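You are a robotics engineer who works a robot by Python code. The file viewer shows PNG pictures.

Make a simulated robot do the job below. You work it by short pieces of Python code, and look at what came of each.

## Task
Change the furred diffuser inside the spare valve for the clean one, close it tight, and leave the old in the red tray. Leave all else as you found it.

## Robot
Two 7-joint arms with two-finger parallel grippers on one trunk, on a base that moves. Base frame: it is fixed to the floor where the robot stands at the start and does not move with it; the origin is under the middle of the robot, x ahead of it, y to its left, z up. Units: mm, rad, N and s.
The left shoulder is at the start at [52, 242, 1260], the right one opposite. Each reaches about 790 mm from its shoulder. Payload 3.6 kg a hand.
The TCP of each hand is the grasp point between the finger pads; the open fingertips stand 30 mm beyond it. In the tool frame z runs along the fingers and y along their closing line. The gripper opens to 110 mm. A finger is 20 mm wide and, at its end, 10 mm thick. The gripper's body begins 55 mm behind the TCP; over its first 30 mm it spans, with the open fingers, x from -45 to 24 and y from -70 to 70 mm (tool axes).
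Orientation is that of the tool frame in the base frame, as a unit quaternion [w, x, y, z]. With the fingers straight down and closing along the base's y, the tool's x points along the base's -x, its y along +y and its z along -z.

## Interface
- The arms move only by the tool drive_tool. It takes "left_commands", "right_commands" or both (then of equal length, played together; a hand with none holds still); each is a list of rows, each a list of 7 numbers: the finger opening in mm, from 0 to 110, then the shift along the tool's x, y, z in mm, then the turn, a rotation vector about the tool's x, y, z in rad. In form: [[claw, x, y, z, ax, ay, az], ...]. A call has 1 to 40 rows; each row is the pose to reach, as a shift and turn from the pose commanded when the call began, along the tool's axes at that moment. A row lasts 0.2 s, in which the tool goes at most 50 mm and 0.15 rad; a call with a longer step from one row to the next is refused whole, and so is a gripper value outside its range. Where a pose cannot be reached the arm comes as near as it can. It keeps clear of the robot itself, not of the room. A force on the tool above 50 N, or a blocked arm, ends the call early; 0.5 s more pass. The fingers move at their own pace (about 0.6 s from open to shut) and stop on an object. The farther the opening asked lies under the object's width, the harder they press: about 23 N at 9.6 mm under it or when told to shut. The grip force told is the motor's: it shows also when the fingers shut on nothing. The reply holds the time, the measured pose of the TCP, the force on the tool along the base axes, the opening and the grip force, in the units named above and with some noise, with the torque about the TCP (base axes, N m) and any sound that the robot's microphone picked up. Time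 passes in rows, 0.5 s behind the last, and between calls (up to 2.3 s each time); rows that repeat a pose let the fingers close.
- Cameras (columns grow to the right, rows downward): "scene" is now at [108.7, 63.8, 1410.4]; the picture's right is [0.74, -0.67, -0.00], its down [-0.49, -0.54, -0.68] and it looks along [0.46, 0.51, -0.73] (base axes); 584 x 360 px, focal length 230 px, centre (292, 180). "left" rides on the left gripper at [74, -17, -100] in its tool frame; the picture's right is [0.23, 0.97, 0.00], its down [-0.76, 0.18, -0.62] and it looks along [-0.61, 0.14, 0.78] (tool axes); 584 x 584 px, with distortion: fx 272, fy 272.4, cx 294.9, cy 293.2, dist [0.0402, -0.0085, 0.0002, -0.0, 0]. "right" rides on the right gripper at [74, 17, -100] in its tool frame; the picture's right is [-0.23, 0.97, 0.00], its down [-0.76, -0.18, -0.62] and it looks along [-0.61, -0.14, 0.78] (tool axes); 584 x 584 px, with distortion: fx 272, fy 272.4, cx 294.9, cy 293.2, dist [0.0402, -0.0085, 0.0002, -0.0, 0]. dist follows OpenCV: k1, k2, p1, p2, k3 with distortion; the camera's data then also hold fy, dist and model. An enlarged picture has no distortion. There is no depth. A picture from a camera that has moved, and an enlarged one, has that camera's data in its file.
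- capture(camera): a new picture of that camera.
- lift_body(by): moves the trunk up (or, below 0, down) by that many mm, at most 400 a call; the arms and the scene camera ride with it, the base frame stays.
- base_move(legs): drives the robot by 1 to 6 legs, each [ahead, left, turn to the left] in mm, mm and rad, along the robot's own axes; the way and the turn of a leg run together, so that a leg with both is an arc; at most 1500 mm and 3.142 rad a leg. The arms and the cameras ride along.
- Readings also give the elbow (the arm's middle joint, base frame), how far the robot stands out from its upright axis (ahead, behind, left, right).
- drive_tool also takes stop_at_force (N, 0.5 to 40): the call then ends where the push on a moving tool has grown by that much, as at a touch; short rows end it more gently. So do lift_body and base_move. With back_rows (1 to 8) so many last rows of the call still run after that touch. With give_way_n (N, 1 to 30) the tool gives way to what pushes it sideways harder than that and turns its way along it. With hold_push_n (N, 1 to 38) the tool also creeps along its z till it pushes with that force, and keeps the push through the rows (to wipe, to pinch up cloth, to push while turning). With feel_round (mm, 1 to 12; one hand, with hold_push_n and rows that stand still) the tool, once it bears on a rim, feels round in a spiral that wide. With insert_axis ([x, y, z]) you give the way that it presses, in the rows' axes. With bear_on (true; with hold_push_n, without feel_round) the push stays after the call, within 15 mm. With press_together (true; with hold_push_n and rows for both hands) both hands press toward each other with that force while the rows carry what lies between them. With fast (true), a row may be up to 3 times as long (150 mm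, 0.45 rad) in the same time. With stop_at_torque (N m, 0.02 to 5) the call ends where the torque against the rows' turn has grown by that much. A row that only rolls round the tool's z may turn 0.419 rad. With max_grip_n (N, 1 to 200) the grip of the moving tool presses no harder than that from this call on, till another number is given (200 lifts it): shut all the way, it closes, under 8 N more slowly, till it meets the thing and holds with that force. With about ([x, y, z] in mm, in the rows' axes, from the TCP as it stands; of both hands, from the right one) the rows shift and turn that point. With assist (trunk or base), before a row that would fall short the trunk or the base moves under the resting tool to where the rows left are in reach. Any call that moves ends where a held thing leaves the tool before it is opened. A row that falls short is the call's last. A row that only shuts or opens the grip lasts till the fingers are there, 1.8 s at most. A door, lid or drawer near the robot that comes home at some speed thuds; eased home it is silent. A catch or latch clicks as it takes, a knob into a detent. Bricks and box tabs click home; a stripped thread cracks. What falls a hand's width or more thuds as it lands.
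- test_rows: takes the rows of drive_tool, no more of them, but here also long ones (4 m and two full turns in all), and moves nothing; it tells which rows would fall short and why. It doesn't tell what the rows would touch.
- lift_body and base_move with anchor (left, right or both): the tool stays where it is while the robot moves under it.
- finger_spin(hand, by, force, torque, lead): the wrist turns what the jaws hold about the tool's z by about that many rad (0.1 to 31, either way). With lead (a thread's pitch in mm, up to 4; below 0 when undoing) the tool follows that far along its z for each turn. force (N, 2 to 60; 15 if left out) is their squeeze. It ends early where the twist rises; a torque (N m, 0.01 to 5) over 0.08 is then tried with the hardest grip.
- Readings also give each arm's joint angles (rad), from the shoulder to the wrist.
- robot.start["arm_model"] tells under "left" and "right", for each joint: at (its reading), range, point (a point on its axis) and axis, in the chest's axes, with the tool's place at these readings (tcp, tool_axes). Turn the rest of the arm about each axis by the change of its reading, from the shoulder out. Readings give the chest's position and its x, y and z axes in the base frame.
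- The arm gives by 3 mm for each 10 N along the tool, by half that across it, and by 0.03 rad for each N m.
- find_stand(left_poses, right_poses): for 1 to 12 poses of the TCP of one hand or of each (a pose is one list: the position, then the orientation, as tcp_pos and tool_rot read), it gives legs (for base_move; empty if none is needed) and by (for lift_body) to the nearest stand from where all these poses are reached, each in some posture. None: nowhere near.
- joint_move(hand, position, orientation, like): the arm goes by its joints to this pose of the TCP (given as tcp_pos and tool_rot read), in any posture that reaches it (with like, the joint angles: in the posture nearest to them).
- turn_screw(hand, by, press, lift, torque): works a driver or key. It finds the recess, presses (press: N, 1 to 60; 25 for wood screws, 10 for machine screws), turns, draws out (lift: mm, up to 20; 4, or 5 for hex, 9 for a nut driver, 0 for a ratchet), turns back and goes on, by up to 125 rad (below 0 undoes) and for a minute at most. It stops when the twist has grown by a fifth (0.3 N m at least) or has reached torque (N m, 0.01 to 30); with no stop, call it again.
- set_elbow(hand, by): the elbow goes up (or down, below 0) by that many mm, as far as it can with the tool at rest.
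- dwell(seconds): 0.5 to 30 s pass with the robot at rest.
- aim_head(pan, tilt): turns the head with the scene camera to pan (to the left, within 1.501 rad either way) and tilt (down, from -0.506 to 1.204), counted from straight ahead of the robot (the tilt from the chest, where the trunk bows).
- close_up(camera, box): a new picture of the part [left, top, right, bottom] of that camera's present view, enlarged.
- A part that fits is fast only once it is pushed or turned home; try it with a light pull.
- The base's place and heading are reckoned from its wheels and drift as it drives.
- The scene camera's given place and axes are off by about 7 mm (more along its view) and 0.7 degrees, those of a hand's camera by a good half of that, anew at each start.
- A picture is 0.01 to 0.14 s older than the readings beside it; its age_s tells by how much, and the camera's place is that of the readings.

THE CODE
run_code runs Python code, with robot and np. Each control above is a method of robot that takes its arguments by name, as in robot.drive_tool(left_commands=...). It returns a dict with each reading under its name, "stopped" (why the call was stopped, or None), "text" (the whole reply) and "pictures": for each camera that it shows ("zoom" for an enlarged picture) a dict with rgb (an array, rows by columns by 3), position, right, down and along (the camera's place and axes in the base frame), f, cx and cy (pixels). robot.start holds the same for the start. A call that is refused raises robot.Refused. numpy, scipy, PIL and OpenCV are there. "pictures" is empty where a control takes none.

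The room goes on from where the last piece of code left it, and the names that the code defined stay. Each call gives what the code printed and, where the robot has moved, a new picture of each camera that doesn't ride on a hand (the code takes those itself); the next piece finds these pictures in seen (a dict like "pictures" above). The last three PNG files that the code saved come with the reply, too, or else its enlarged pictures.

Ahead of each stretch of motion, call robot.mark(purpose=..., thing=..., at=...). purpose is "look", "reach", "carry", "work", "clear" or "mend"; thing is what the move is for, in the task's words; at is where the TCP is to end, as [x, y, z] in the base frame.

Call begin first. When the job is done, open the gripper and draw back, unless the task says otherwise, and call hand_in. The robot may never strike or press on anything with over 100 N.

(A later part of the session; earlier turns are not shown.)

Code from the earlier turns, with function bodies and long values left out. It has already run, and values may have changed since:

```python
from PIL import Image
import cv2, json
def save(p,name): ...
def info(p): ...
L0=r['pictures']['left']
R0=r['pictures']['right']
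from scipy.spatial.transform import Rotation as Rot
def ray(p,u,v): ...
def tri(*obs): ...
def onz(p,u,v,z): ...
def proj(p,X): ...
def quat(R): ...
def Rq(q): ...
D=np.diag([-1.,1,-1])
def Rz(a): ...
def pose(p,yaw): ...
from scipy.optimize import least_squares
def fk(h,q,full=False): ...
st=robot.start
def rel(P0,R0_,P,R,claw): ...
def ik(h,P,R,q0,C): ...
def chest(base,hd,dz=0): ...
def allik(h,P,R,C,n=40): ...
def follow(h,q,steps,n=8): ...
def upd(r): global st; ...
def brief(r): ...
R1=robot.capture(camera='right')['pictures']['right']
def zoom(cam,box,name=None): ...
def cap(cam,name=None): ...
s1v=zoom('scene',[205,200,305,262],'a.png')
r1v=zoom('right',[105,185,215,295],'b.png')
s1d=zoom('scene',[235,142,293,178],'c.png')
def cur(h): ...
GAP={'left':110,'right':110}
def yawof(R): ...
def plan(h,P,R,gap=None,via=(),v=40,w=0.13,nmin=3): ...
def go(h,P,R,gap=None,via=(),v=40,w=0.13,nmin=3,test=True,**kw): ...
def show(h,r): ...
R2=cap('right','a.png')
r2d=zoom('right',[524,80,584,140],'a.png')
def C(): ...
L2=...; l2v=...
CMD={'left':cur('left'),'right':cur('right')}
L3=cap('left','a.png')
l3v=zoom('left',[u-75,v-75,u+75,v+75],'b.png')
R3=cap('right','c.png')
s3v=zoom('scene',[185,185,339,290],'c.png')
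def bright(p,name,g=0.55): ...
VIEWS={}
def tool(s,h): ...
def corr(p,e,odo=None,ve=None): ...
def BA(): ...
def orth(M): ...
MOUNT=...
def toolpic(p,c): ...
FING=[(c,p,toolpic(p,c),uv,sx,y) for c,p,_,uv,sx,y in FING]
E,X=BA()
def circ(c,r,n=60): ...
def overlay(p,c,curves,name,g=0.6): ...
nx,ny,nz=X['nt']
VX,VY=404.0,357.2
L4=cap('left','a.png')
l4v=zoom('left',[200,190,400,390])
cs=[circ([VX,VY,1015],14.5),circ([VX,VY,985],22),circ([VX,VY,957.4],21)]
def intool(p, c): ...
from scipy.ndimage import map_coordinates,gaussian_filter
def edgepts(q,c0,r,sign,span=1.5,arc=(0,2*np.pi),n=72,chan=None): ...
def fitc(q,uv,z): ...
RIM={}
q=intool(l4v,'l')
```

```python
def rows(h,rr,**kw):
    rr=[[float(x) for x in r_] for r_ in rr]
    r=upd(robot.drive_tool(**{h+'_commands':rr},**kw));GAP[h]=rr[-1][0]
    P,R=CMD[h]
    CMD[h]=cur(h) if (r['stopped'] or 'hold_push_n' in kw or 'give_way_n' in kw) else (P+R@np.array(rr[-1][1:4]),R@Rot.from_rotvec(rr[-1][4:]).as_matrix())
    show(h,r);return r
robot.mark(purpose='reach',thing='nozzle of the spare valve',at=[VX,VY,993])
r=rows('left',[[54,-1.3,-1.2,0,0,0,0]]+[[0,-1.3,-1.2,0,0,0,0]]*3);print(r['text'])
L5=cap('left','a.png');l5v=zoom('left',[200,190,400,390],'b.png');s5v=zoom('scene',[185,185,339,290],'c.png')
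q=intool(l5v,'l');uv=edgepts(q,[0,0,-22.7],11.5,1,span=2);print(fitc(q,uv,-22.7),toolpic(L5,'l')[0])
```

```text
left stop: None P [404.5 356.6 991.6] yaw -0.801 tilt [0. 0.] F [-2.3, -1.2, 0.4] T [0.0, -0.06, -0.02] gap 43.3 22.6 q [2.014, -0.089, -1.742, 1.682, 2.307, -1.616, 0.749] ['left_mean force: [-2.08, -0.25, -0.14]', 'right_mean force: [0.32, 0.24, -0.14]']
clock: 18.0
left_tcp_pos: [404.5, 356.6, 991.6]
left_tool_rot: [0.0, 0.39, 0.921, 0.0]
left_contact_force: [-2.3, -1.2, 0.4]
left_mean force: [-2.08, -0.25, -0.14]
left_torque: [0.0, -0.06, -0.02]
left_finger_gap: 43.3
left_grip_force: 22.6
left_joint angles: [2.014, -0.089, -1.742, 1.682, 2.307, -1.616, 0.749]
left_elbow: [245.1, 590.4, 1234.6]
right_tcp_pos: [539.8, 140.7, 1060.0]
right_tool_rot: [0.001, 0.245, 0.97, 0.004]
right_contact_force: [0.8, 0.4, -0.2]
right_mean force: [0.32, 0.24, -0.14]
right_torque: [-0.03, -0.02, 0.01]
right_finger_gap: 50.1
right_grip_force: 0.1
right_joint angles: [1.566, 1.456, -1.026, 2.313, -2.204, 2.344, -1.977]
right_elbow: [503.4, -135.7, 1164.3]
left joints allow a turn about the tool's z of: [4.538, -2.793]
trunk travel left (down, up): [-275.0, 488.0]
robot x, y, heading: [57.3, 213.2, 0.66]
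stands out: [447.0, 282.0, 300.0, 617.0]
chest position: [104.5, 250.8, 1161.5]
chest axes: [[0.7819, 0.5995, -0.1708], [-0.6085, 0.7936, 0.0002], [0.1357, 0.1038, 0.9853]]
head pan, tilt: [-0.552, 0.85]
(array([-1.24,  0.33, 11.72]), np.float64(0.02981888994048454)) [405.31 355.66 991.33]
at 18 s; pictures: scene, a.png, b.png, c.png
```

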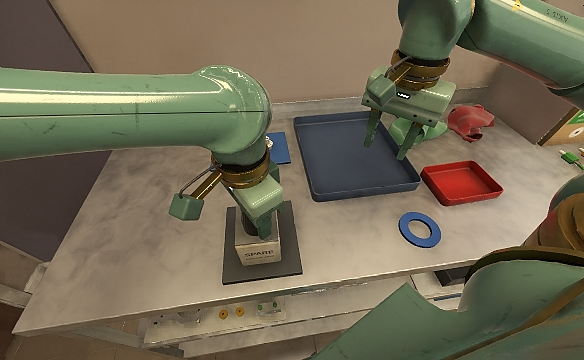

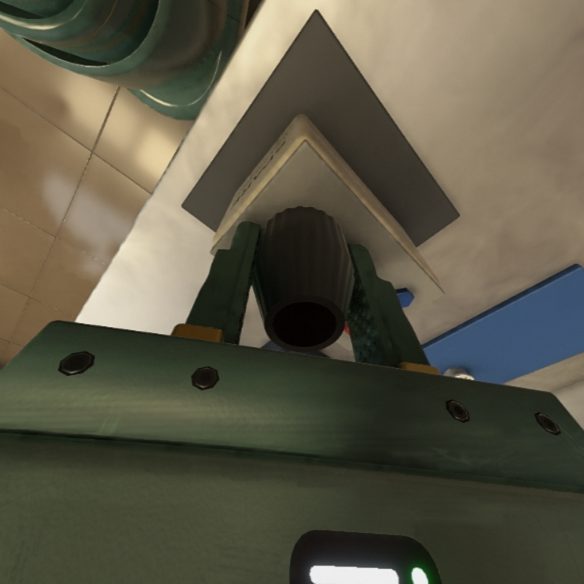

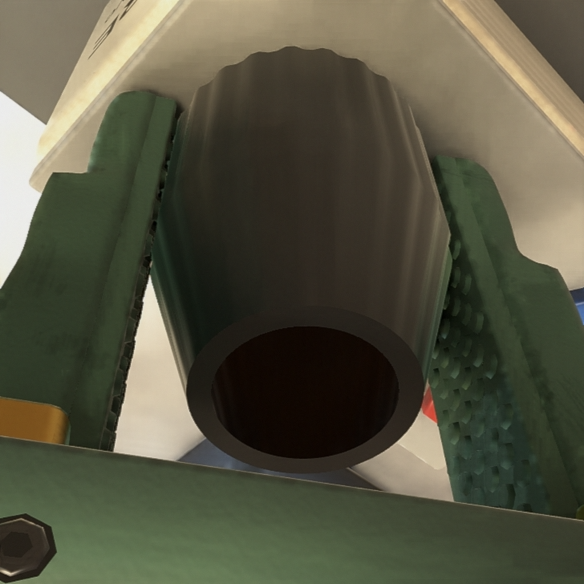

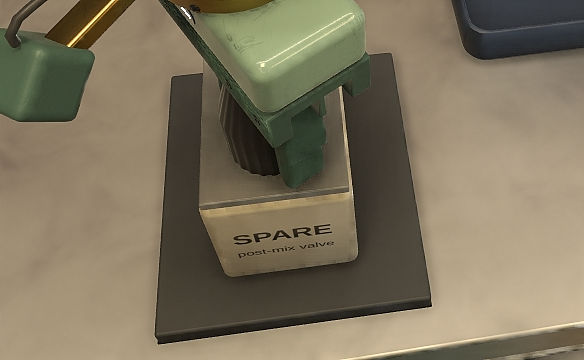

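```python
LG=(CMD['left'][0].copy(),CMD['left'][1].copy());print(LG[0]);QLG=st['left_joint angles']
robot.mark(purpose='work',thing='nozzle of the spare valve',at=[VX,VY,992])
r=rows('left',[[0,0,0,0,0,0,-0.05*i] for i in range(1,7)],stop_at_torque=1.2);print(r['text'])
L6=cap('left');l6v=zoom('left',[200,190,400,390],'b.png');s6v=zoom('scene',[185,185,339,290],'c.png')
```

```text
[404.04 355.43 993.  ]
left stop: None P [404.6 356.8 991.7] yaw -0.505 tilt [-1. -4.] F [-1.4, -0.6, 0.2] T [0.04, -0.01, -0.12] gap 43.3 22.8 q [2.07, -0.099, -1.791, 1.682, 2.33, -1.541, 0.997] []
clock: 19.6
left_tcp_pos: [404.6, 356.8, 991.7]
left_tool_rot: [0.0, 0.25, 0.968, -0.002]
left_contact_force: [-1.4, -0.6, 0.2]
left_torque: [0.04, -0.01, -0.12]
left_finger_gap: 43.3
left_grip_force: 22.8
left_joint angles: [2.07, -0.099, -1.791, 1.682, 2.33, -1.541, 0.997]
left_elbow: [241.7, 584.3, 1248.6]
right_tcp_pos: [539.9, 140.7, 1059.9]
right_tool_rot: [0.0, 0.245, 0.969, 0.002]
right_contact_force: [-0.8, 1.0, -0.2]
right_torque: [0.01, -0.02, 0.0]
right_finger_gap: 50.1
right_grip_force: 0.1
right_joint angles: [1.566, 1.456, -1.026, 2.313, -2.204, 2.344, -1.977]
right_elbow: [503.2, -133.2, 1164.4]
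left joints allow a turn about the tool's z of: [4.712, -2.618]
trunk travel left (down, up): [-275.0, 488.0]
robot x, y, heading: [57.4, 213.2, 0.66]
stands out: [446.0, 282.0, 300.0, 617.0]
chest position: [104.5, 250.8, 1161.5]
chest axes: [[0.7819, 0.5995, -0.1708], [-0.6085, 0.7936, 0.0001], [0.1356, 0.1039, 0.9853]]
head pan, tilt: [-0.552, 0.85]
at 20 s; pictures: scene, b.png, c.png
```

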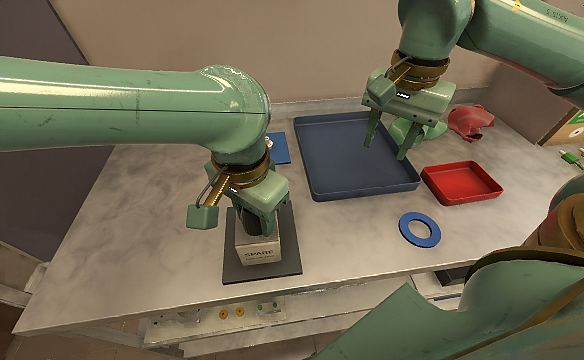

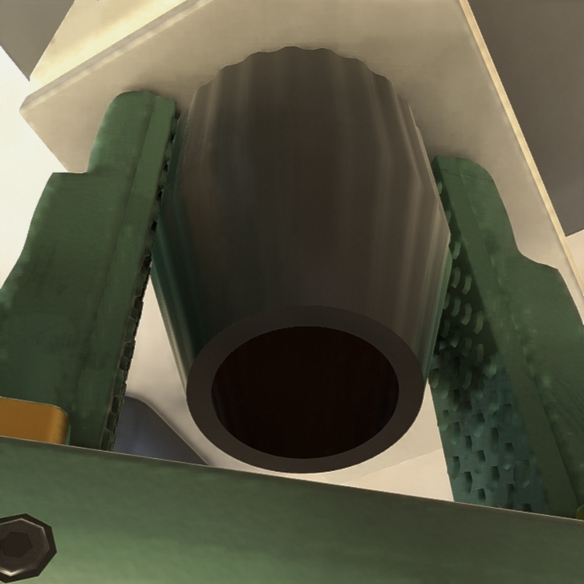

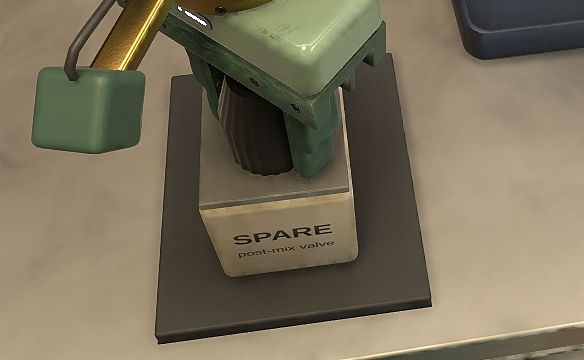

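```python
r=rows('left',[[0,0,0,0,0,0,-0.06*i] for i in range(1,24)],stop_at_torque=0.25);print(r['text'])
L7=cap('left');l7v=zoom('left',[200,190,400,390],'b.png');s7v=zoom('scene',[185,185,339,290],'c.png')
```

```text
left stop: None P [404.9 359.1 992.1] yaw 0.875 tilt [0. 0.] F [-1.9, -1.6, 0.5] T [0.01, -0.04, 0.02] gap 43.3 22.7 q [2.278, -0.164, -1.972, 1.684, 2.464, -1.278, 2.18] []
clock: 24.6
left_tcp_pos: [404.9, 359.1, 992.1]
left_tool_rot: [0.0, -0.424, 0.906, 0.0]
left_contact_force: [-1.9, -1.6, 0.5]
left_torque: [0.01, -0.04, 0.02]
left_finger_gap: 43.3
left_grip_force: 22.7
left_joint angles: [2.278, -0.164, -1.972, 1.684, 2.464, -1.278, 2.18]
left_elbow: [232.9, 557.2, 1303.3]
right_tcp_pos: [539.8, 140.7, 1059.8]
right_tool_rot: [0.0, 0.245, 0.969, 0.002]
right_contact_force: [0.6, -0.6, -0.5]
right_torque: [0.0, 0.0, -0.02]
right_finger_gap: 50.1
right_grip_force: 0.1
right_joint angles: [1.566, 1.456, -1.026, 2.313, -2.204, 2.344, -1.977]
right_elbow: [503.2, -133.2, 1164.4]
left joints allow a turn about the tool's z of: [6.109, -1.222]
trunk travel left (down, up): [-275.0, 488.0]
robot x, y, heading: [57.3, 213.2, 0.66]
stands out: [432.0, 281.0, 303.0, 617.0]
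chest position: [104.4, 250.9, 1161.3]
chest axes: [[0.7819, 0.5995, -0.1709], [-0.6085, 0.7936, 0.0001], [0.1357, 0.104, 0.9853]]
head pan, tilt: [-0.552, 0.85]
at 25 s; pictures: scene, b.png, c.png
```

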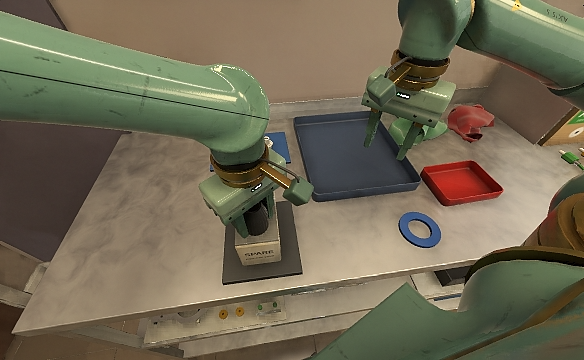

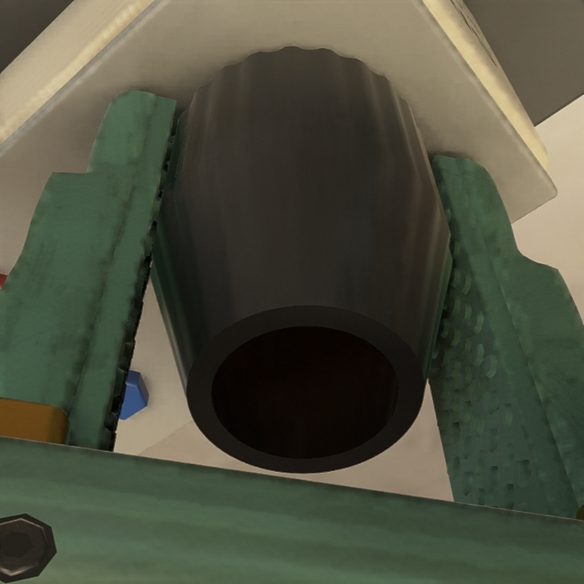

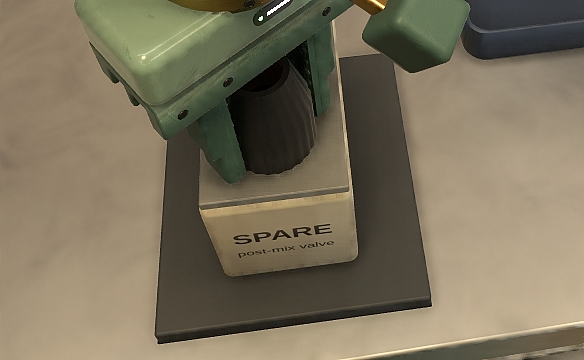

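```python
LO=(CMD['left'][0].copy(),CMD['left'][1].copy());STO=st
robot.mark(purpose='work',thing='nozzle of the spare valve',at=[VX,VY,1012])
r=rows('left',[[0,0,0,-z,0,0,0] for z in (2,4,7,11,15,20)],stop_at_force=7);print(r['text'])
L8=cap('left');l8v=zoom('left',[200,150,400,350],'b.png');s8v=zoom('scene',[215,205,300,260],'c.png')
```

```text
left stop: stopped in row 3 (left hand): the force on the tool changed by as much as was asked; the commanded pose now lies on the row's line, as far along as the tool got P [404.9 359.  992.1] yaw 0.875 tilt [0. 0.] F [-2.3, 0.2, 0.1] T [0.02, 0.0, 0.02] gap 43.3 23.3 q [2.278, -0.164, -1.972, 1.684, 2.464, -1.278, 2.18] []
clock: 25.7
left_tcp_pos: [404.9, 359.0, 992.1]
left_tool_rot: [0.0, -0.424, 0.906, 0.0]
left_contact_force: [-2.3, 0.2, 0.1]
left_torque: [0.02, 0.0, 0.02]
left_finger_gap: 43.3
left_grip_force: 23.3
left_joint angles: [2.278, -0.164, -1.972, 1.684, 2.464, -1.278, 2.18]
left_elbow: [232.9, 557.2, 1303.3]
right_tcp_pos: [539.9, 140.7, 1060.0]
right_tool_rot: [0.002, 0.246, 0.969, 0.003]
right_contact_force: [0.0, 0.8, -1.0]
right_torque: [-0.01, 0.02, -0.02]
right_finger_gap: 50.1
right_grip_force: 0.1
right_joint angles: [1.566, 1.456, -1.026, 2.313, -2.204, 2.346, -1.977]
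right_elbow: [503.2, -133.2, 1164.4]
left joints allow a turn about the tool's z of: [6.109, -1.222]
trunk travel left (down, up): [-275.0, 488.0]
robot x, y, heading: [57.4, 213.2, 0.66]
stands out: [432.0, 282.0, 303.0, 617.0]
chest position: [104.5, 250.8, 1161.4]
chest axes: [[0.7819, 0.5995, -0.1709], [-0.6085, 0.7936, 0.0002], [0.1357, 0.1039, 0.9853]]
head pan, tilt: [-0.552, 0.85]
stopped in row 3 (left hand): the force on the tool changed by as much as was asked; the commanded pose now lies on the row's line, as far along as the tool got
at 26 s; pictures: scene, b.png, c.png
```

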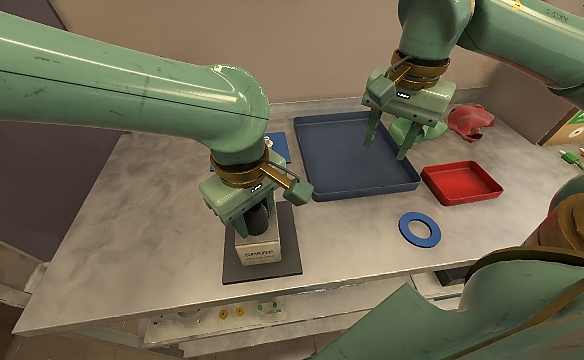

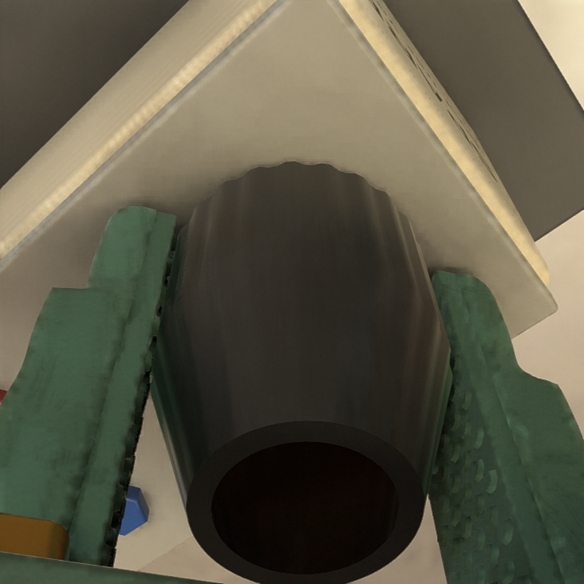

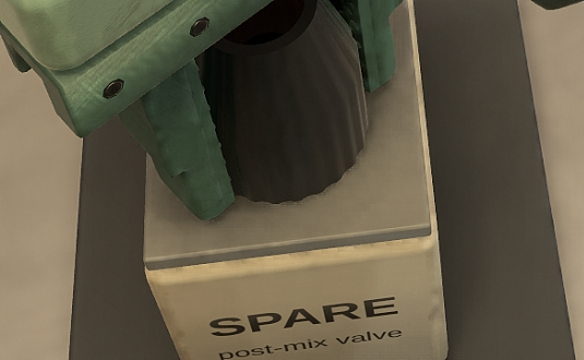

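```python
CMD['left']=(LO[0].copy(),LO[1].copy())
robot.mark(purpose='work',thing='nozzle of the spare valve',at=[VX,VY,994])
rr=[[0,0,0,-min(1.6,0.5*i),0,0,-0.11*i] for i in range(1,7)]
r=rows('left',rr+[rr[-1]]*2,stop_at_torque=0.4)
s9v=zoom('scene',[215,205,300,260],'c.png')
```

```text
left stop: None P [404.5 359.2 992.4] yaw 1.537 tilt [0. 0.] F [-3.3, 0.4, -2.5] T [0.0, -0.04, -0.03] gap 43.3 22.8 q [2.374, -0.208, -2.056, 1.686, 2.557, -1.164, 2.728] ['left_mean force: [-2.63, 0.15, -2.56]', 'right_mean force: [0.01, 0.05, -0.24]']
at 27 s; pictures: scene, c.png
```

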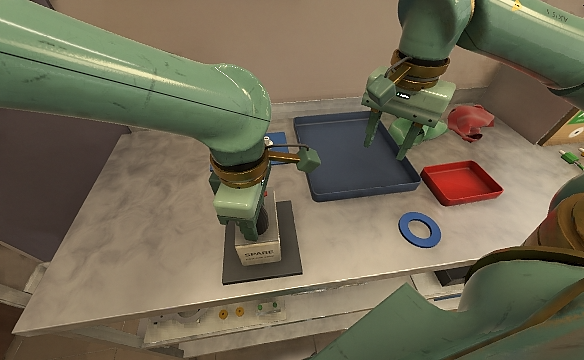

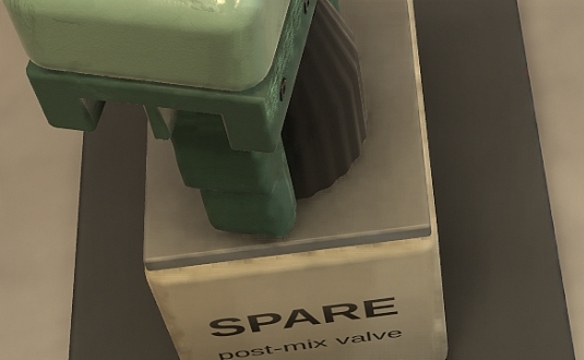

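```python
TOT=2.34
def stroke(back,turn,pull=1.4):
    global TOT
    n=int(np.ceil(back/0.41))
    rr=[[56,0,0,0,0,0,0]]+[[56,0,0,0,0,0,back*i/n] for i in range(1,n+1)]+[[50,0,0,pull,0,0,back],[0,0,0,pull,0,0,back]]
    t=robot.test_rows(left_commands=[[float(x) for x in r_] for r_ in rr])['text']
    if 'every row' not in t: print(t);return
    r=rows('left',rr)
    if r['stopped']: return r
    n=int(np.ceil(turn/0.145))
    rr=[[0,0,0,-min(pull,0.5*i)-2.0*turn*i/n/6.283,0,0,-turn*i/n] for i in range(1,n+1)]
    r=rows('left',rr+[rr[-1]]*2,stop_at_torque=0.5);TOT+=turn
    return r
robot.mark(purpose='work',thing='nozzle of the spare valve',at=[VX,VY,995])
r=stroke(4.4,4.3);print(r['text'])
s10v=zoom('scene',[215,205,300,260],'c.png');l10v=zoom('left',[200,190,400,390],'b.png')
```

```text
left stop: None P [405.9 359.3 992.3] yaw -2.859 tilt [-4. -1.] F [1.6, 0.2, 1.6] T [0.02, -0.04, 0.01] gap 42.5 23.1 q [1.56, -0.105, -1.33, 1.681, 2.283, -2.34, -0.906] []
left stop: None P [403.6 355.8 994.9] yaw 1.446 tilt [ 3. -3.] F [0.3, -3.1, -2.3] T [0.0, -0.03, -0.06] gap 42.5 22.8 q [2.358, -0.195, -2.03, 1.689, 2.536, -1.19, 2.667] ['left_mean force: [-0.8, -2.57, -1.61]', 'right_mean force: [0.38, 0.09, 0.33]']
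clock: 37.7
left_tcp_pos: [403.6, 355.8, 994.9]
left_tool_rot: [0.0, -0.662, 0.75, -0.002]
left_contact_force: [0.3, -3.1, -2.3]
left_mean force: [-0.8, -2.57, -1.61]
left_torque: [0.0, -0.03, -0.06]
left_finger_gap: 42.5
left_grip_force: 22.8
left_joint angles: [2.358, -0.195, -2.03, 1.689, 2.536, -1.19, 2.667]
left_elbow: [225.4, 542.2, 1321.2]
right_tcp_pos: [540.1, 140.4, 1059.8]
right_tool_rot: [0.001, 0.246, 0.969, 0.004]
right_contact_force: [-0.3, 0.0, 0.3]
right_mean force: [0.38, 0.09, 0.33]
right_torque: [0.0, -0.01, 0.02]
right_finger_gap: 50.1
right_grip_force: 0.0
right_joint angles: [1.567, 1.456, -1.026, 2.313, -2.204, 2.346, -1.977]
right_elbow: [504.5, -133.1, 1163.1]
left joints allow a turn about the tool's z of: [6.283, -0.524]
trunk travel left (down, up): [-275.0, 488.0]
robot x, y, heading: [57.4, 213.2, 0.66]
stands out: [423.0, 282.0, 304.0, 618.0]
chest position: [104.8, 250.6, 1161.2]
chest axes: [[0.7819, 0.5994, -0.1711], [-0.6083, 0.7937, 0.0005], [0.1361, 0.1037, 0.9853]]
head pan, tilt: [-0.552, 0.85]
at 38 s; pictures: scene, c.png, b.png
```

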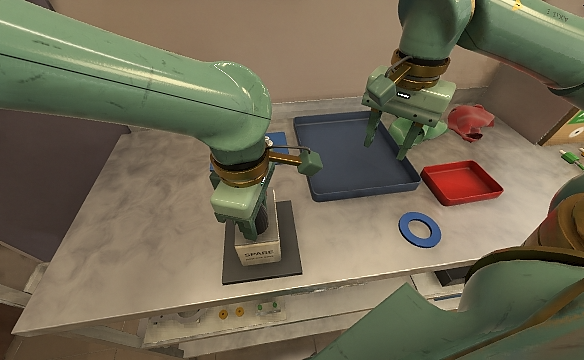

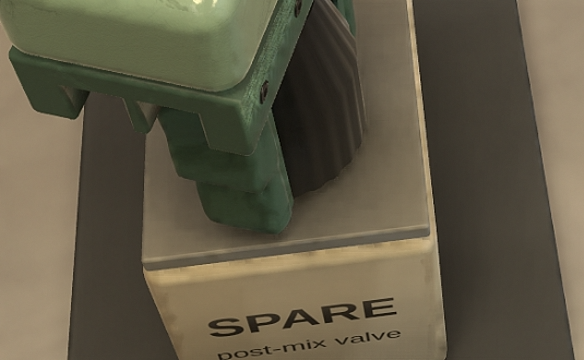

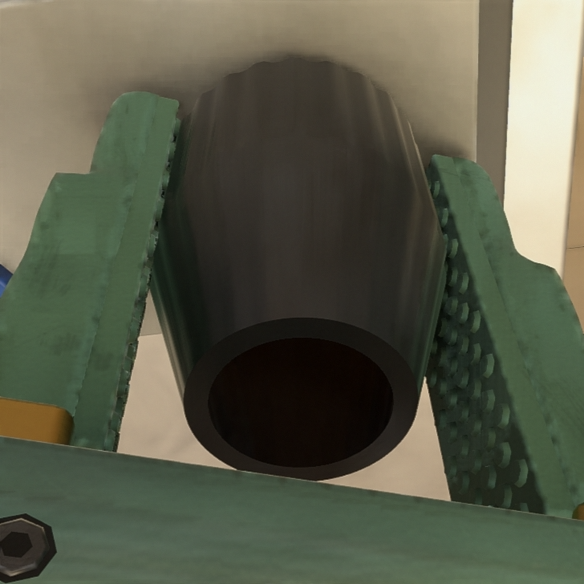

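```python
LO=(CMD['left'][0].copy(),CMD['left'][1].copy());STO=st;print(LO[0])
robot.mark(purpose='work',thing='nozzle of the spare valve',at=[VX,VY,1015])
r=rows('left',[[0,0,0,-z,0,0,0] for z in (2,4,7,11,15,20)],stop_at_force=6);print(r['text'])
l11v=zoom('left',[200,150,400,350],'b.png');s11v=zoom('scene',[215,205,300,260],'c.png')
```

```text
[404.04 355.43 995.97]
left stop: stopped in row 3 (left hand): the force on the tool changed by as much as was asked; the commanded pose now lies on the row's line, as far along as the tool got P [403.6 355.8 994.9] yaw 1.446 tilt [ 3. -3.] F [-1.2, -3.4, 1.9] T [-0.04, -0.06, -0.02] gap 42.5 23.0 q [2.356, -0.195, -2.03, 1.688, 2.536, -1.192, 2.667] []
clock: 38.8
left_tcp_pos: [403.6, 355.8, 994.9]
left_tool_rot: [0.0, -0.662, 0.75, -0.002]
left_contact_force: [-1.2, -3.4, 1.9]
left_torque: [-0.04, -0.06, -0.02]
left_finger_gap: 42.5
left_grip_force: 23.0
left_joint angles: [2.356, -0.195, -2.03, 1.688, 2.536, -1.192, 2.667]
left_elbow: [225.4, 542.2, 1321.2]
right_tcp_pos: [539.9, 140.4, 1059.9]
right_tool_rot: [0.001, 0.246, 0.969, 0.004]
right_contact_force: [1.0, 0.3, -0.3]
right_torque: [0.01, -0.01, 0.02]
right_finger_gap: 50.1
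right_grip_force: 0.1
right_joint angles: [1.566, 1.456, -1.026, 2.313, -2.204, 2.346, -1.977]
right_elbow: [504.5, -133.1, 1163.1]
left joints allow a turn about the tool's z of: [6.283, -0.524]
trunk travel left (down, up): [-275.0, 488.0]
robot x, y, heading: [57.4, 213.2, 0.66]
stands out: [423.0, 282.0, 304.0, 618.0]
chest position: [104.6, 250.5, 1161.3]
chest axes: [[0.7819, 0.5996, -0.1708], [-0.6084, 0.7936, 0.0004], [0.1358, 0.1036, 0.9853]]
head pan, tilt: [-0.552, 0.85]
stopped in row 3 (left hand): the force on the tool changed by as much as was asked; the commanded pose now lies on the row's line, as far along as the tool got
at 39 s; pictures: scene, b.png, c.png
```

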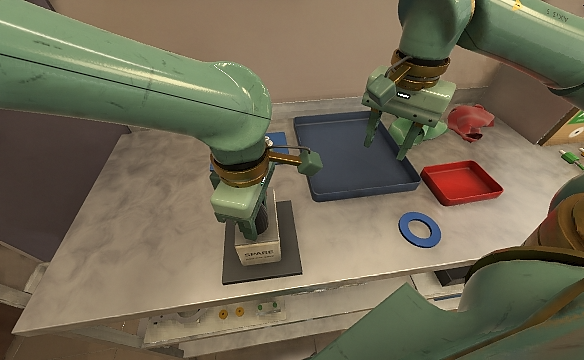

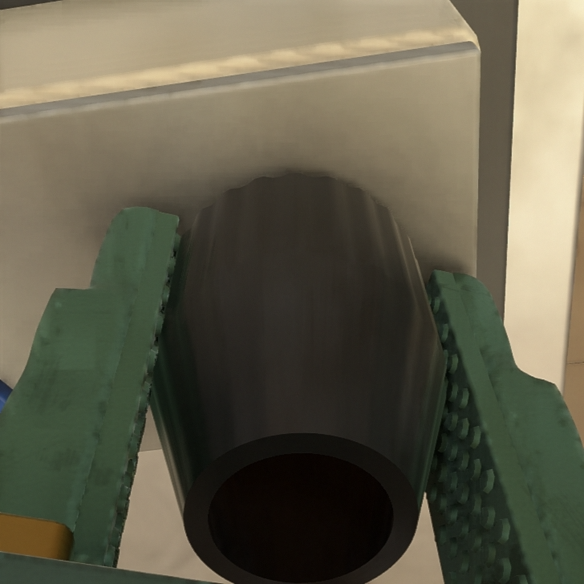

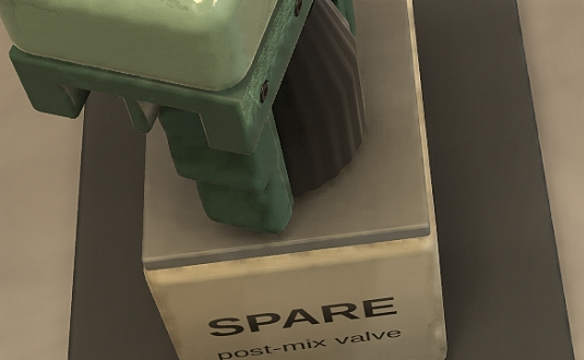

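```python
CMD['left']=(np.array([404.04,355.43,994.9]),LO[1].copy())
def regrip(back,dz=0):
    n=int(np.ceil(abs(back)/0.41))
    rr=[[56,0,0,0,0,0,0]]+[[56,0,0,0,0,0,back*i/n] for i in range(1,n+1)]+([[50,0,0,dz,0,0,back]] if dz else [])+[[0,0,0,dz,0,0,back]]
    t=robot.test_rows(left_commands=[[float(x) for x in r_] for r_ in rr])['text']
    assert 'every row' in t,t
    r=rows('left',rr);assert not r['stopped']
def unscrew(turn,pull):
    global TOT
    n=int(np.ceil(turn/0.145))
    rr=[[0,0,0,-min(pull,0.5*i)-3.0*turn*i/n/6.283,0,0,-turn*i/n] for i in range(1,n+1)]
    r=rows('left',rr+[rr[-1]]*2,stop_at_torque=0.5);TOT+=turn
    return r
robot.mark(purpose='work',thing='nozzle of the spare valve',at=[VX,VY,998])
regrip(4.3)
r=unscrew(3.3,2.0);print(TOT)
s12v=zoom('scene',[215,205,300,260],'c.png');l12v=zoom('left',[200,190,400,390],'b.png')
```

```text
left stop: None P [405.8 358.8 995.3] yaw -2.859 tilt [-3.  4.] F [0.7, 2.6, 0.6] T [0.05, 0.0, 0.0] gap 42.2 23.1 q [1.567, -0.108, -1.332, 1.677, 2.288, -2.344, -0.899] []
left stop: None P [403.9 357.2 996.9] yaw 0.438 tilt [-7. -6.] F [-1.8, -1.5, -5.9] T [-0.26, 0.13, -0.02] gap 42.2 22.7 q [2.171, -0.117, -1.861, 1.688, 2.4, -1.435, 1.861] ['left_mean force: [-3.46, -0.5, -5.14]', 'right_mean force: [0.08, -0.19, -0.19]']
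9.94
at 48 s; pictures: scene, c.png, b.png
```

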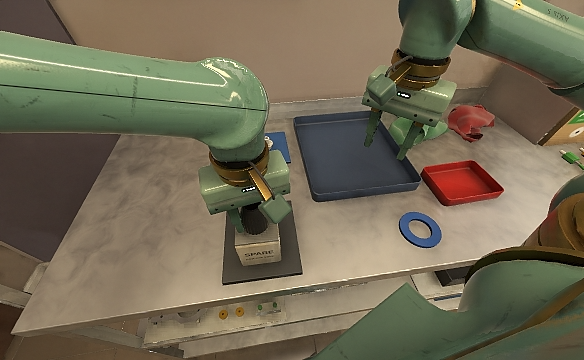

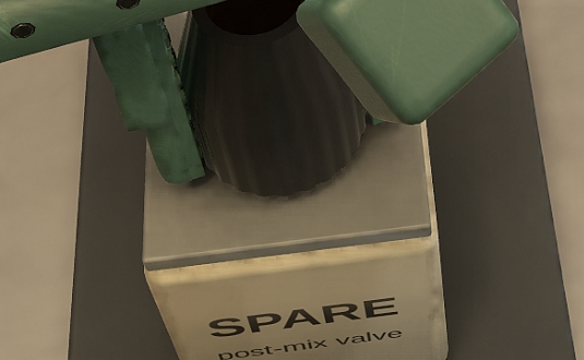

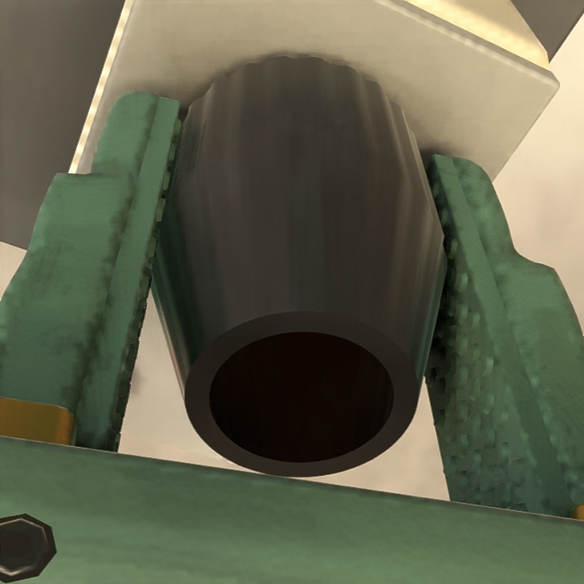

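```python
robot.mark(purpose='work',thing='nozzle of the spare valve',at=[VX,VY,999])
r=unscrew(1.15,0);print(TOT,CMD['left'][0])
if not r['stopped'] and r['left_mean force'][2]<-3:
    regrip(4.4,2.0)
    r=unscrew(2.2,2.0);print(TOT,CMD['left'][0])
    if not r['stopped'] and r['left_mean force'][2]<-3:
        r=unscrew(2.2,0);print(TOT,CMD['left'][0])
s13v=zoom('scene',[215,205,300,260],'c.png');l13v=zoom('left',[200,190,400,390],'b.png')
```

```text
left stop: None P [403.8 356.1 997.2] yaw 1.593 tilt [ 3. -8.] F [-2.6, -2.0, -4.2] T [-0.22, -0.17, -0.05] gap 42.1 23.1 q [2.407, -0.213, -2.065, 1.686, 2.595, -1.145, 2.754] ['left_mean force: [-3.2, -1.76, -3.35]', 'right_mean force: [-0.28, 0.25, 0.42]']
11.09 [404.04 355.43 999.02]
left stop: None P [405.3 357.6 997.8] yaw -2.814 tilt [-4.  1.] F [2.6, 0.8, 1.0] T [0.0, 0.01, 0.01] gap 43.5 23.3 q [1.593, -0.103, -1.339, 1.677, 2.299, -2.314, -0.869] []
left stop: None P [ 403.4  357.7 1000.5] yaw -0.607 tilt [-6. -0.] F [-5.0, 2.2, 0.4] T [0.06, 0.11, -0.04] gap 43.5 22.8 q [1.981, -0.08, -1.682, 1.679, 2.321, -1.707, 0.988] ['left_mean force: [-4.29, 2.33, -0.01]', 'right_mean force: [0.31, 0.19, 0.03]']
13.29 [ 404.04  355.43 1000.08]
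at 59 s; pictures: scene, c.png, b.png
```

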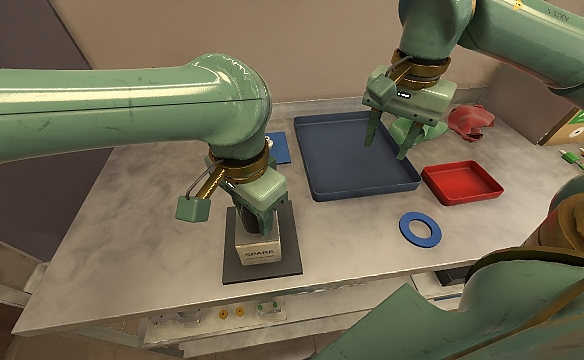

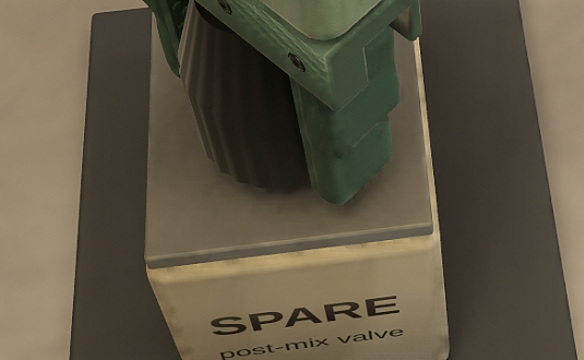

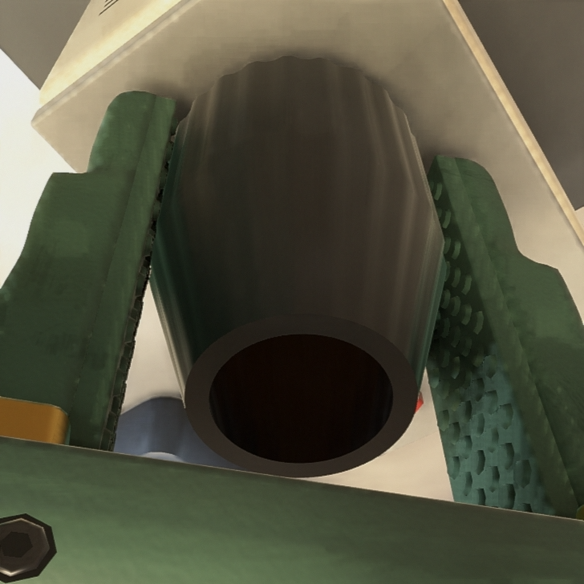

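```python
STO=st;l13=cap('left')
print('old top',tri((corr(l2v,E['l']),301,266),(corr(l3v,E['l']),299,282),(corr(s1v,E['s']),275,159)))
SEAT=(CMD['left'][0]+[-.65,.35,0],CMD['left'][1].copy())
d=SEAT[1].T@np.array([-.65,.35,0])
robot.mark(purpose='carry',thing='nozzle of the spare valve',at=[VX,VY,1050])
r=rows('left',[[0,d[0],d[1],-z,0,0,0] for z in (2,5,10,15,20,25,30,35,40,45,50)],stop_at_force=8)
l14v=zoom('left',[200,130,400,330],'b.png');s14v=zoom('scene',[215,195,300,250],'c.png')
```

```text
old top (array([402.92, 357.3 , 996.13]), [1.0, 0.7, 0.4])
left stop: None P [ 404.6  357.5 1050.9] yaw -0.611 tilt [-1. -4.] F [0.1, 0.5, 0.3] T [-0.02, -0.01, -0.02] gap 43.5 23.2 q [2.086, -0.07, -1.623, 1.649, 2.459, -1.773, 0.976] []
at 61 s; pictures: scene, b.png, c.png
```

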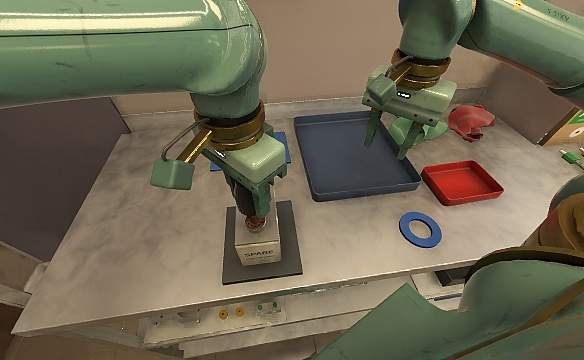

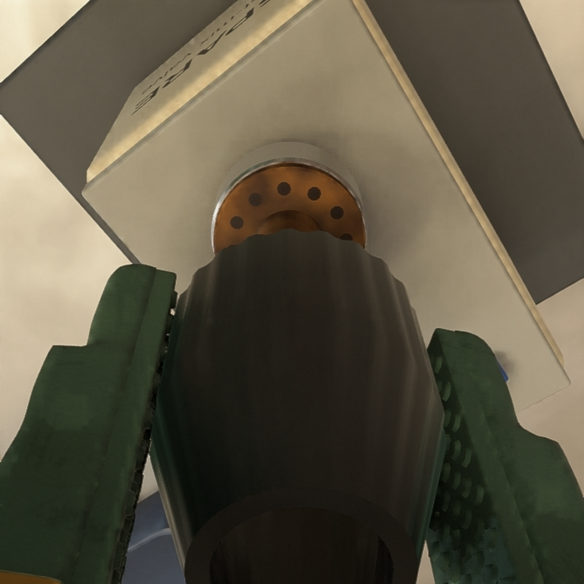

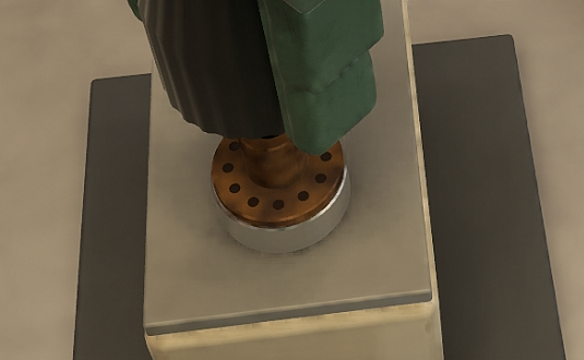

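```python
def go2(tl,tr,**kw):
    n=3
    for k in range(2):
        a=plan('left',tl[0],Rz(tl[1])@D,tl[2],via=tl[3] if len(tl)>3 else (),nmin=n);b=plan('right',tr[0],Rz(tr[1])@D,tr[2],via=tr[3] if len(tr)>3 else (),nmin=n);n=max(len(a),len(b))
    t=robot.test_rows(left_commands=a,right_commands=b)['text']
    if 'every row' not in t: print('NOT MOVED',t);return
    r=upd(robot.drive_tool(left_commands=a,right_commands=b,**kw))
    for h,t_,rr in (('left',tl,a),('right',tr,b)):
        GAP[h]=rr[-1][0];CMD[h]=cur(h) if r['stopped'] else (np.array(t_[0],float),Rz(t_[1])@D);show(h,r)
    return r
UP=(CMD['left'][0].copy(),CMD['left'][1].copy());STU=st;l14=cap('left');print(UP[0],yawof(UP[1]))
robot.mark(purpose='reach',thing='furred diffuser',at=[VX,357.5,1050])
r=go2(([385,585,1075],-0.5,0),([VX,357.5,1050],-0.3,44))
R4=cap('right');r4v=zoom('right',[215,150,365,300],'a.png');L15=cap('left');u,v=proj(L15,[VX,VY,975])[0];print(u,v)
l15v=zoom('left',[max(0,u-55),v-55,max(0,u-55)+110,v+55],'b.png');s15v=zoom('scene',[215,195,300,250],'c.png')
```

```text
[ 403.39  355.78 1050.08] -0.6100000000000003
left stop: None P [ 386.4  585.3 1077.3] yaw -0.504 tilt [-6. -0.] F [0.0, 0.3, -0.6] T [-0.01, 0.03, 0.04] gap 43.5 23.5 q [2.061, 0.45, -1.646, 1.663, 2.512, -1.974, 0.696] []
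right stop: None P [ 402.   357.8 1047.5] yaw -0.303 tilt [ 3. -5.] F [-0.2, -0.7, 0.5] T [-0.01, -0.05, -0.03] gap 43.8 0.0 q [1.672, 0.511, -1.206, 2.19, -2.337, 2.403, -1.408] []
59.80213212801897 290.67180818459514
at 64 s; pictures: scene, a.png, b.png, c.png
```

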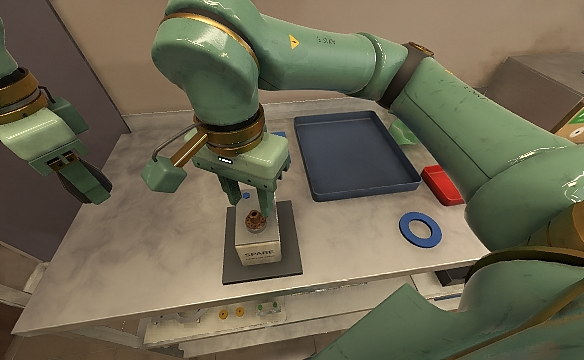

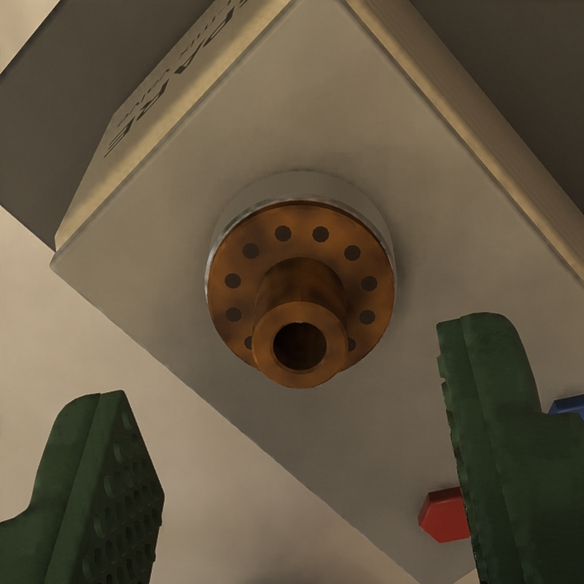

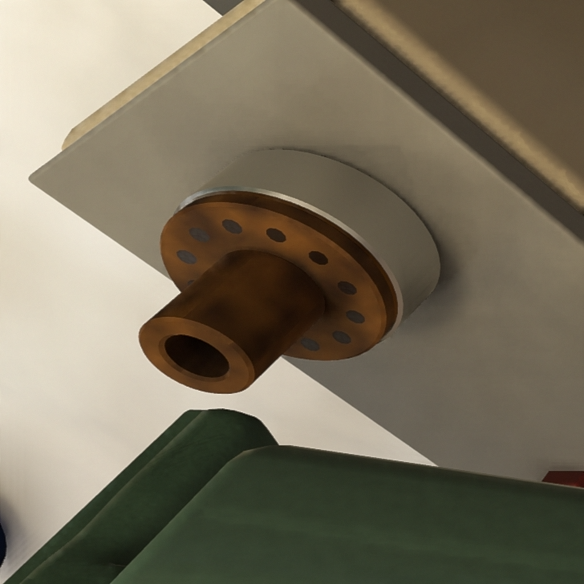

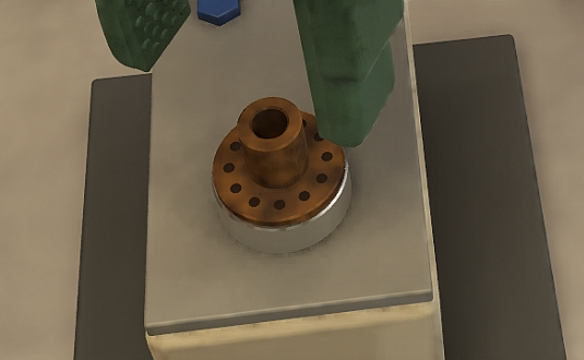

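```python
qr,ql,qs=corr(r4v,E['r']),corr(l15v,E['l']),corr(s15v,E['s'])
print('top',tri((qr,300,345),(ql,197,355),(qs,269.5,123)))
Hr=[(234,315),(233,281),(251,251),(283.5,233.5),(320.5,234.5),(352,253),(369.5,284),(367,317.5)]
Hl=[(186.5,257),(198,234),(231.5,227),(276,235),(318,258),(347,288),(355,317),(342,337),(310,344)]
Hs=[(228,167),(235.5,188),(254,202),(279.5,204.5),(305,196),(322,178),(328,156)]
for z in (972,974,976,978): print(z,[fitc(q,h_,z)[0] for q,h_ in ((qr,Hr),(ql,Hl),(qs,Hs))])
print(toolpic(R4,'r')[0])
q=intool(r4v,'r')
for z in (70,72,74,76): print(z,fitc(q,Hr,z)[0],onz(q,300,345,z-20),onz(q,300,345,z-22))
print('stem dia',np.linalg.norm(onz(qr,251,345,996)-onz(qr,348,345,996)),'flange',np.linalg.norm(onz(qr,207,292,975)-onz(qr,395,292,975)))
Hc2=[(453,205),(412,184),(351,197),(289,240),(242,302),(222,364),(234,411),(274,431),(332,420)]
Hc1=[(261,181),(257.5,194),(263,207),(278,215),(298,216.5),(316.5,211),(329.5,200),(333,186.5),(326,174)]
for z in (874,876,878,880): print(z,fitc(corr(r2d,E['r']),Hc2,z)[0],fitc(corr(s1d,E['s']),Hc1,z)[0],onz(corr(r2d,E['r']),458,328,z+21))
```

```text
top (array([404.79, 357.69, 991.18]), [1.4, 1.1, 0.4])
972 [array([406.91, 357.47,  12.67]), array([404.43, 356.02,  12.6 ]), array([405.32, 357.83,  12.75])]
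974 [array([406.12, 357.97,  12.53]), array([403.54, 358.5 ,  12.47]), array([404.11, 357.33,  12.68])]
976 [array([405.33, 358.47,  12.39]), array([402.65, 360.98,  12.34]), array([402.91, 356.84,  12.6 ])]
978 [array([404.54, 358.97,  12.25]), array([401.76, 363.45,  12.22]), array([401.71, 356.34,  12.52])]
[ 403.96  358.66 1047.42]
70 [-0.43  0.82 12.29] [ 0.91  1.16 50.  ] [ 1.9   1.41 48.  ]
72 [-1.33  0.59 12.43] [-0.08  0.9  52.  ] [ 0.91  1.16 50.  ]
74 [-2.22  0.36 12.57] [-1.08  0.65 54.  ] [-0.08  0.9  52.  ]
76 [-3.11  0.13 12.71] [-2.07  0.4  56.  ] [-1.08  0.65 54.  ]
stem dia 15.738587449927303 flange 33.44890437962584
874 [720.81 404.19  12.74] [722.85 401.76  12.69] [718.98 402.68 895.  ]
876 [719.6  403.12  12.67] [720.79 401.19  12.65] [717.72 401.56 897.  ]
878 [718.39 402.06  12.61] [718.73 400.63  12.6 ] [716.45 400.45 899.  ]
880 [717.19 401.    12.55] [716.68 400.07  12.55] [715.19 399.33 901.  ]
at 64 s; pictures: none, as the robot has not moved
```

```python
robot.mark(purpose='reach',thing='furred diffuser',at=[VX,357.5,1008])
r=go('right',CMD['right'][0]+CMD['right'][1]@np.array([-1.6,0.5,40]),-0.3,gap=28,v=15)
r5v=zoom('right',[215,180,365,330],'a.png');l16v=zoom('left',[5,236,115,346],'b.png');s16v=zoom('scene',[215,195,300,250],'c.png')
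```

```text
right stop: None P [ 404.8  357.7 1008.9] yaw -0.299 tilt [ 2. -0.] F [0.3, -0.1, -0.4] T [0.0, 0.04, 0.0] gap 27.7 0.1 q [1.588, 0.536, -1.258, 2.222, -2.395, 2.323, -1.374] []
at 66 s; pictures: scene, a.png, b.png, c.png
```

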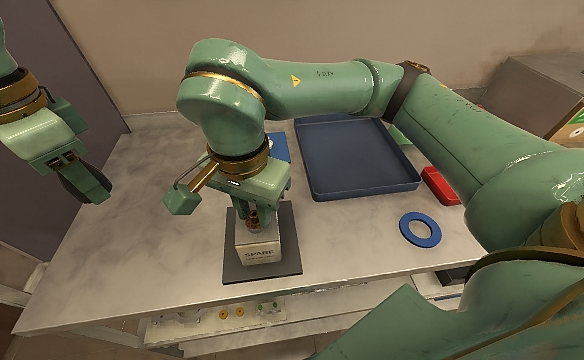

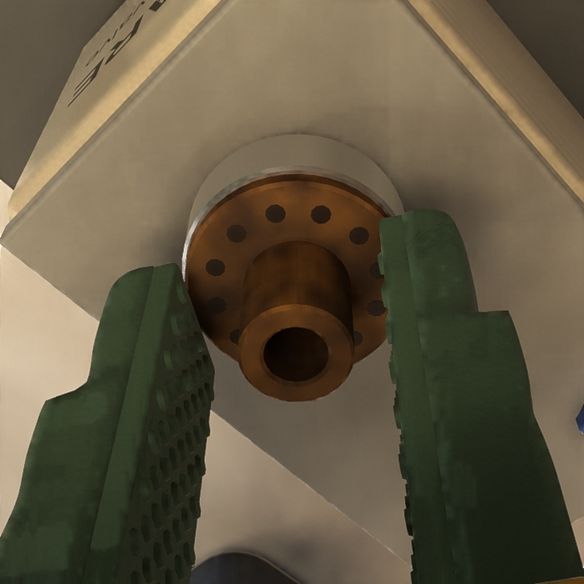

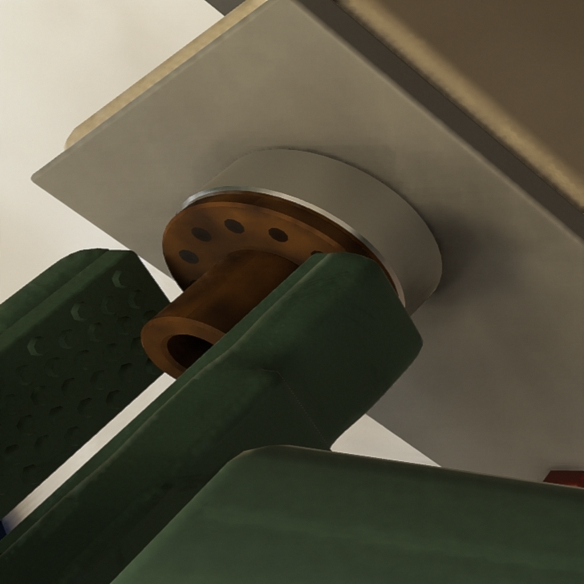

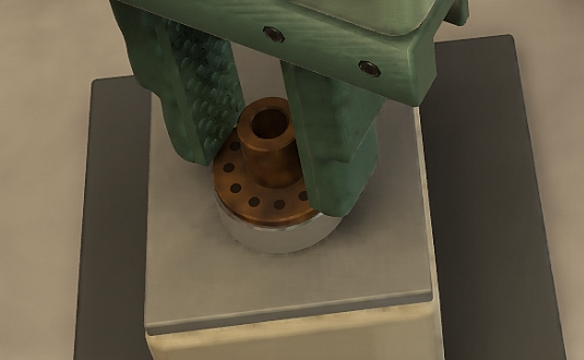

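```python
q=intool(r5v,'r');H5=[(215,305),(215,267.5),(236,233.5),(275,214),(321,214.5),(358.5,236),(376,307)]
for z in (32,34,36): print(z,fitc(q,H5,z)[0],onz(q,296,354,z-18))
c=fitc(q,H5,34.5)[0]
robot.mark(purpose='reach',thing='furred diffuser',at=[VX,357.5,1008])
r=rows('right',[[23,c[0],c[1],1,0,0,0]]+[[0,c[0],c[1],1,0,0,0]]*3)
RS=(CMD['right'][0].copy(),CMD['right'][1].copy());STR=st;print(RS[0])
r6v=zoom('right',[215,180,365,330],'a.png');R6=cap('right')
```

```text
32 [ 0.6   0.67 12.36] [ 0.93  0.93 14.  ]
34 [-0.52  0.37 12.54] [-0.36  0.59 16.  ]
36 [-1.65  0.08 12.72] [-1.65  0.26 18.  ]
right stop: None P [ 405.3  358.1 1009.4] yaw -0.299 tilt [0. 0.] F [-0.5, 0.2, 2.2] T [0.01, 0.02, 0.0] gap 14.7 22.5 q [1.59, 0.536, -1.258, 2.22, -2.393, 2.323, -1.375] ['left_mean force: [0.02, 0.13, -0.21]', 'right_mean force: [0.19, 0.26, 2.3]']
[ 406.53  357.55 1009.  ]
at 68 s; pictures: scene, a.png
```

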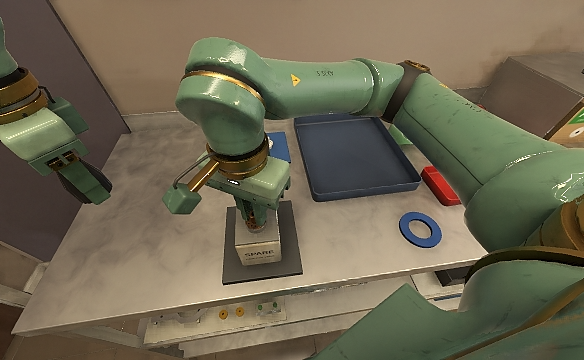

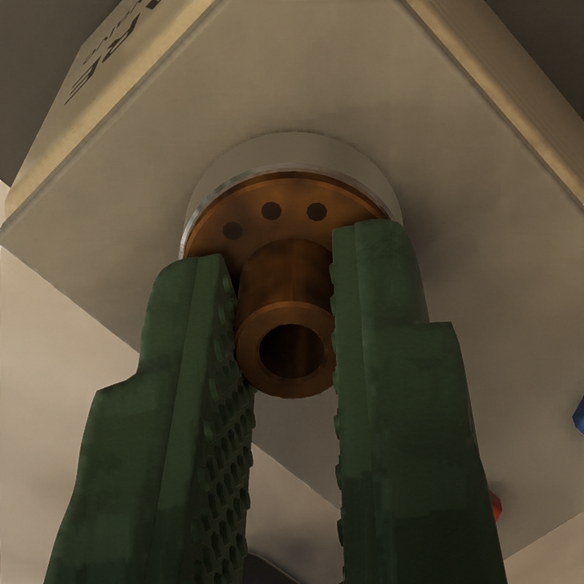

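```python
robot.mark(purpose='work',thing='furred diffuser',at=[VX,357.5,1040])
r=rows('right',[[0,0,0,-z,0,0,0] for z in (2,4,7,10,14,18,22,26,31)],stop_at_force=20);print(r['text'])
r7v=zoom('right',[215,150,365,300],'a.png');l17v=zoom('left',[5,236,115,346],'b.png');s17v=zoom('scene',[215,195,300,250],'c.png')
```

```text
right stop: None P [ 404.4  357.3 1039.4] yaw -0.299 tilt [0. 0.] F [0.5, -0.3, -0.3] T [0.0, 0.0, 0.0] gap 14.7 23.4 q [1.663, 0.529, -1.225, 2.199, -2.33, 2.363, -1.393] []
clock: 69.7
left_tcp_pos: [386.3, 585.3, 1077.4]
left_tool_rot: [-0.003, 0.25, 0.968, -0.001]
left_contact_force: [0.5, 0.1, -0.5]
left_torque: [-0.01, 0.01, 0.02]
left_finger_gap: 43.5
left_grip_force: 22.8
left_joint angles: [2.061, 0.45, -1.646, 1.663, 2.513, -1.974, 0.696]
left_elbow: [127.4, 711.3, 1249.2]
right_tcp_pos: [404.4, 357.3, 1039.4]
right_tool_rot: [0.0, 0.149, 0.989, 0.0]
right_contact_force: [0.5, -0.3, -0.3]
right_torque: [0.0, 0.0, 0.0]
right_finger_gap: 14.7
right_grip_force: 23.4
right_joint angles: [1.663, 0.529, -1.225, 2.199, -2.33, 2.363, -1.393]
right_elbow: [572.1, 138.9, 1146.8]
right joints allow a turn about the tool's z of: [4.712, -1.745]
trunk travel left (down, up): [-275.0, 489.0]
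robot x, y, heading: [57.4, 213.2, 0.66]
stands out: [550.0, 282.0, 414.0, 443.0]
chest position: [105.6, 251.3, 1161.4]
chest axes: [[0.7818, 0.5994, -0.172], [-0.6084, 0.7936, 0.0], [0.1365, 0.1047, 0.9851]]
head pan, tilt: [-0.552, 0.85]
at 70 s; pictures: scene, a.png, b.png, c.png
```

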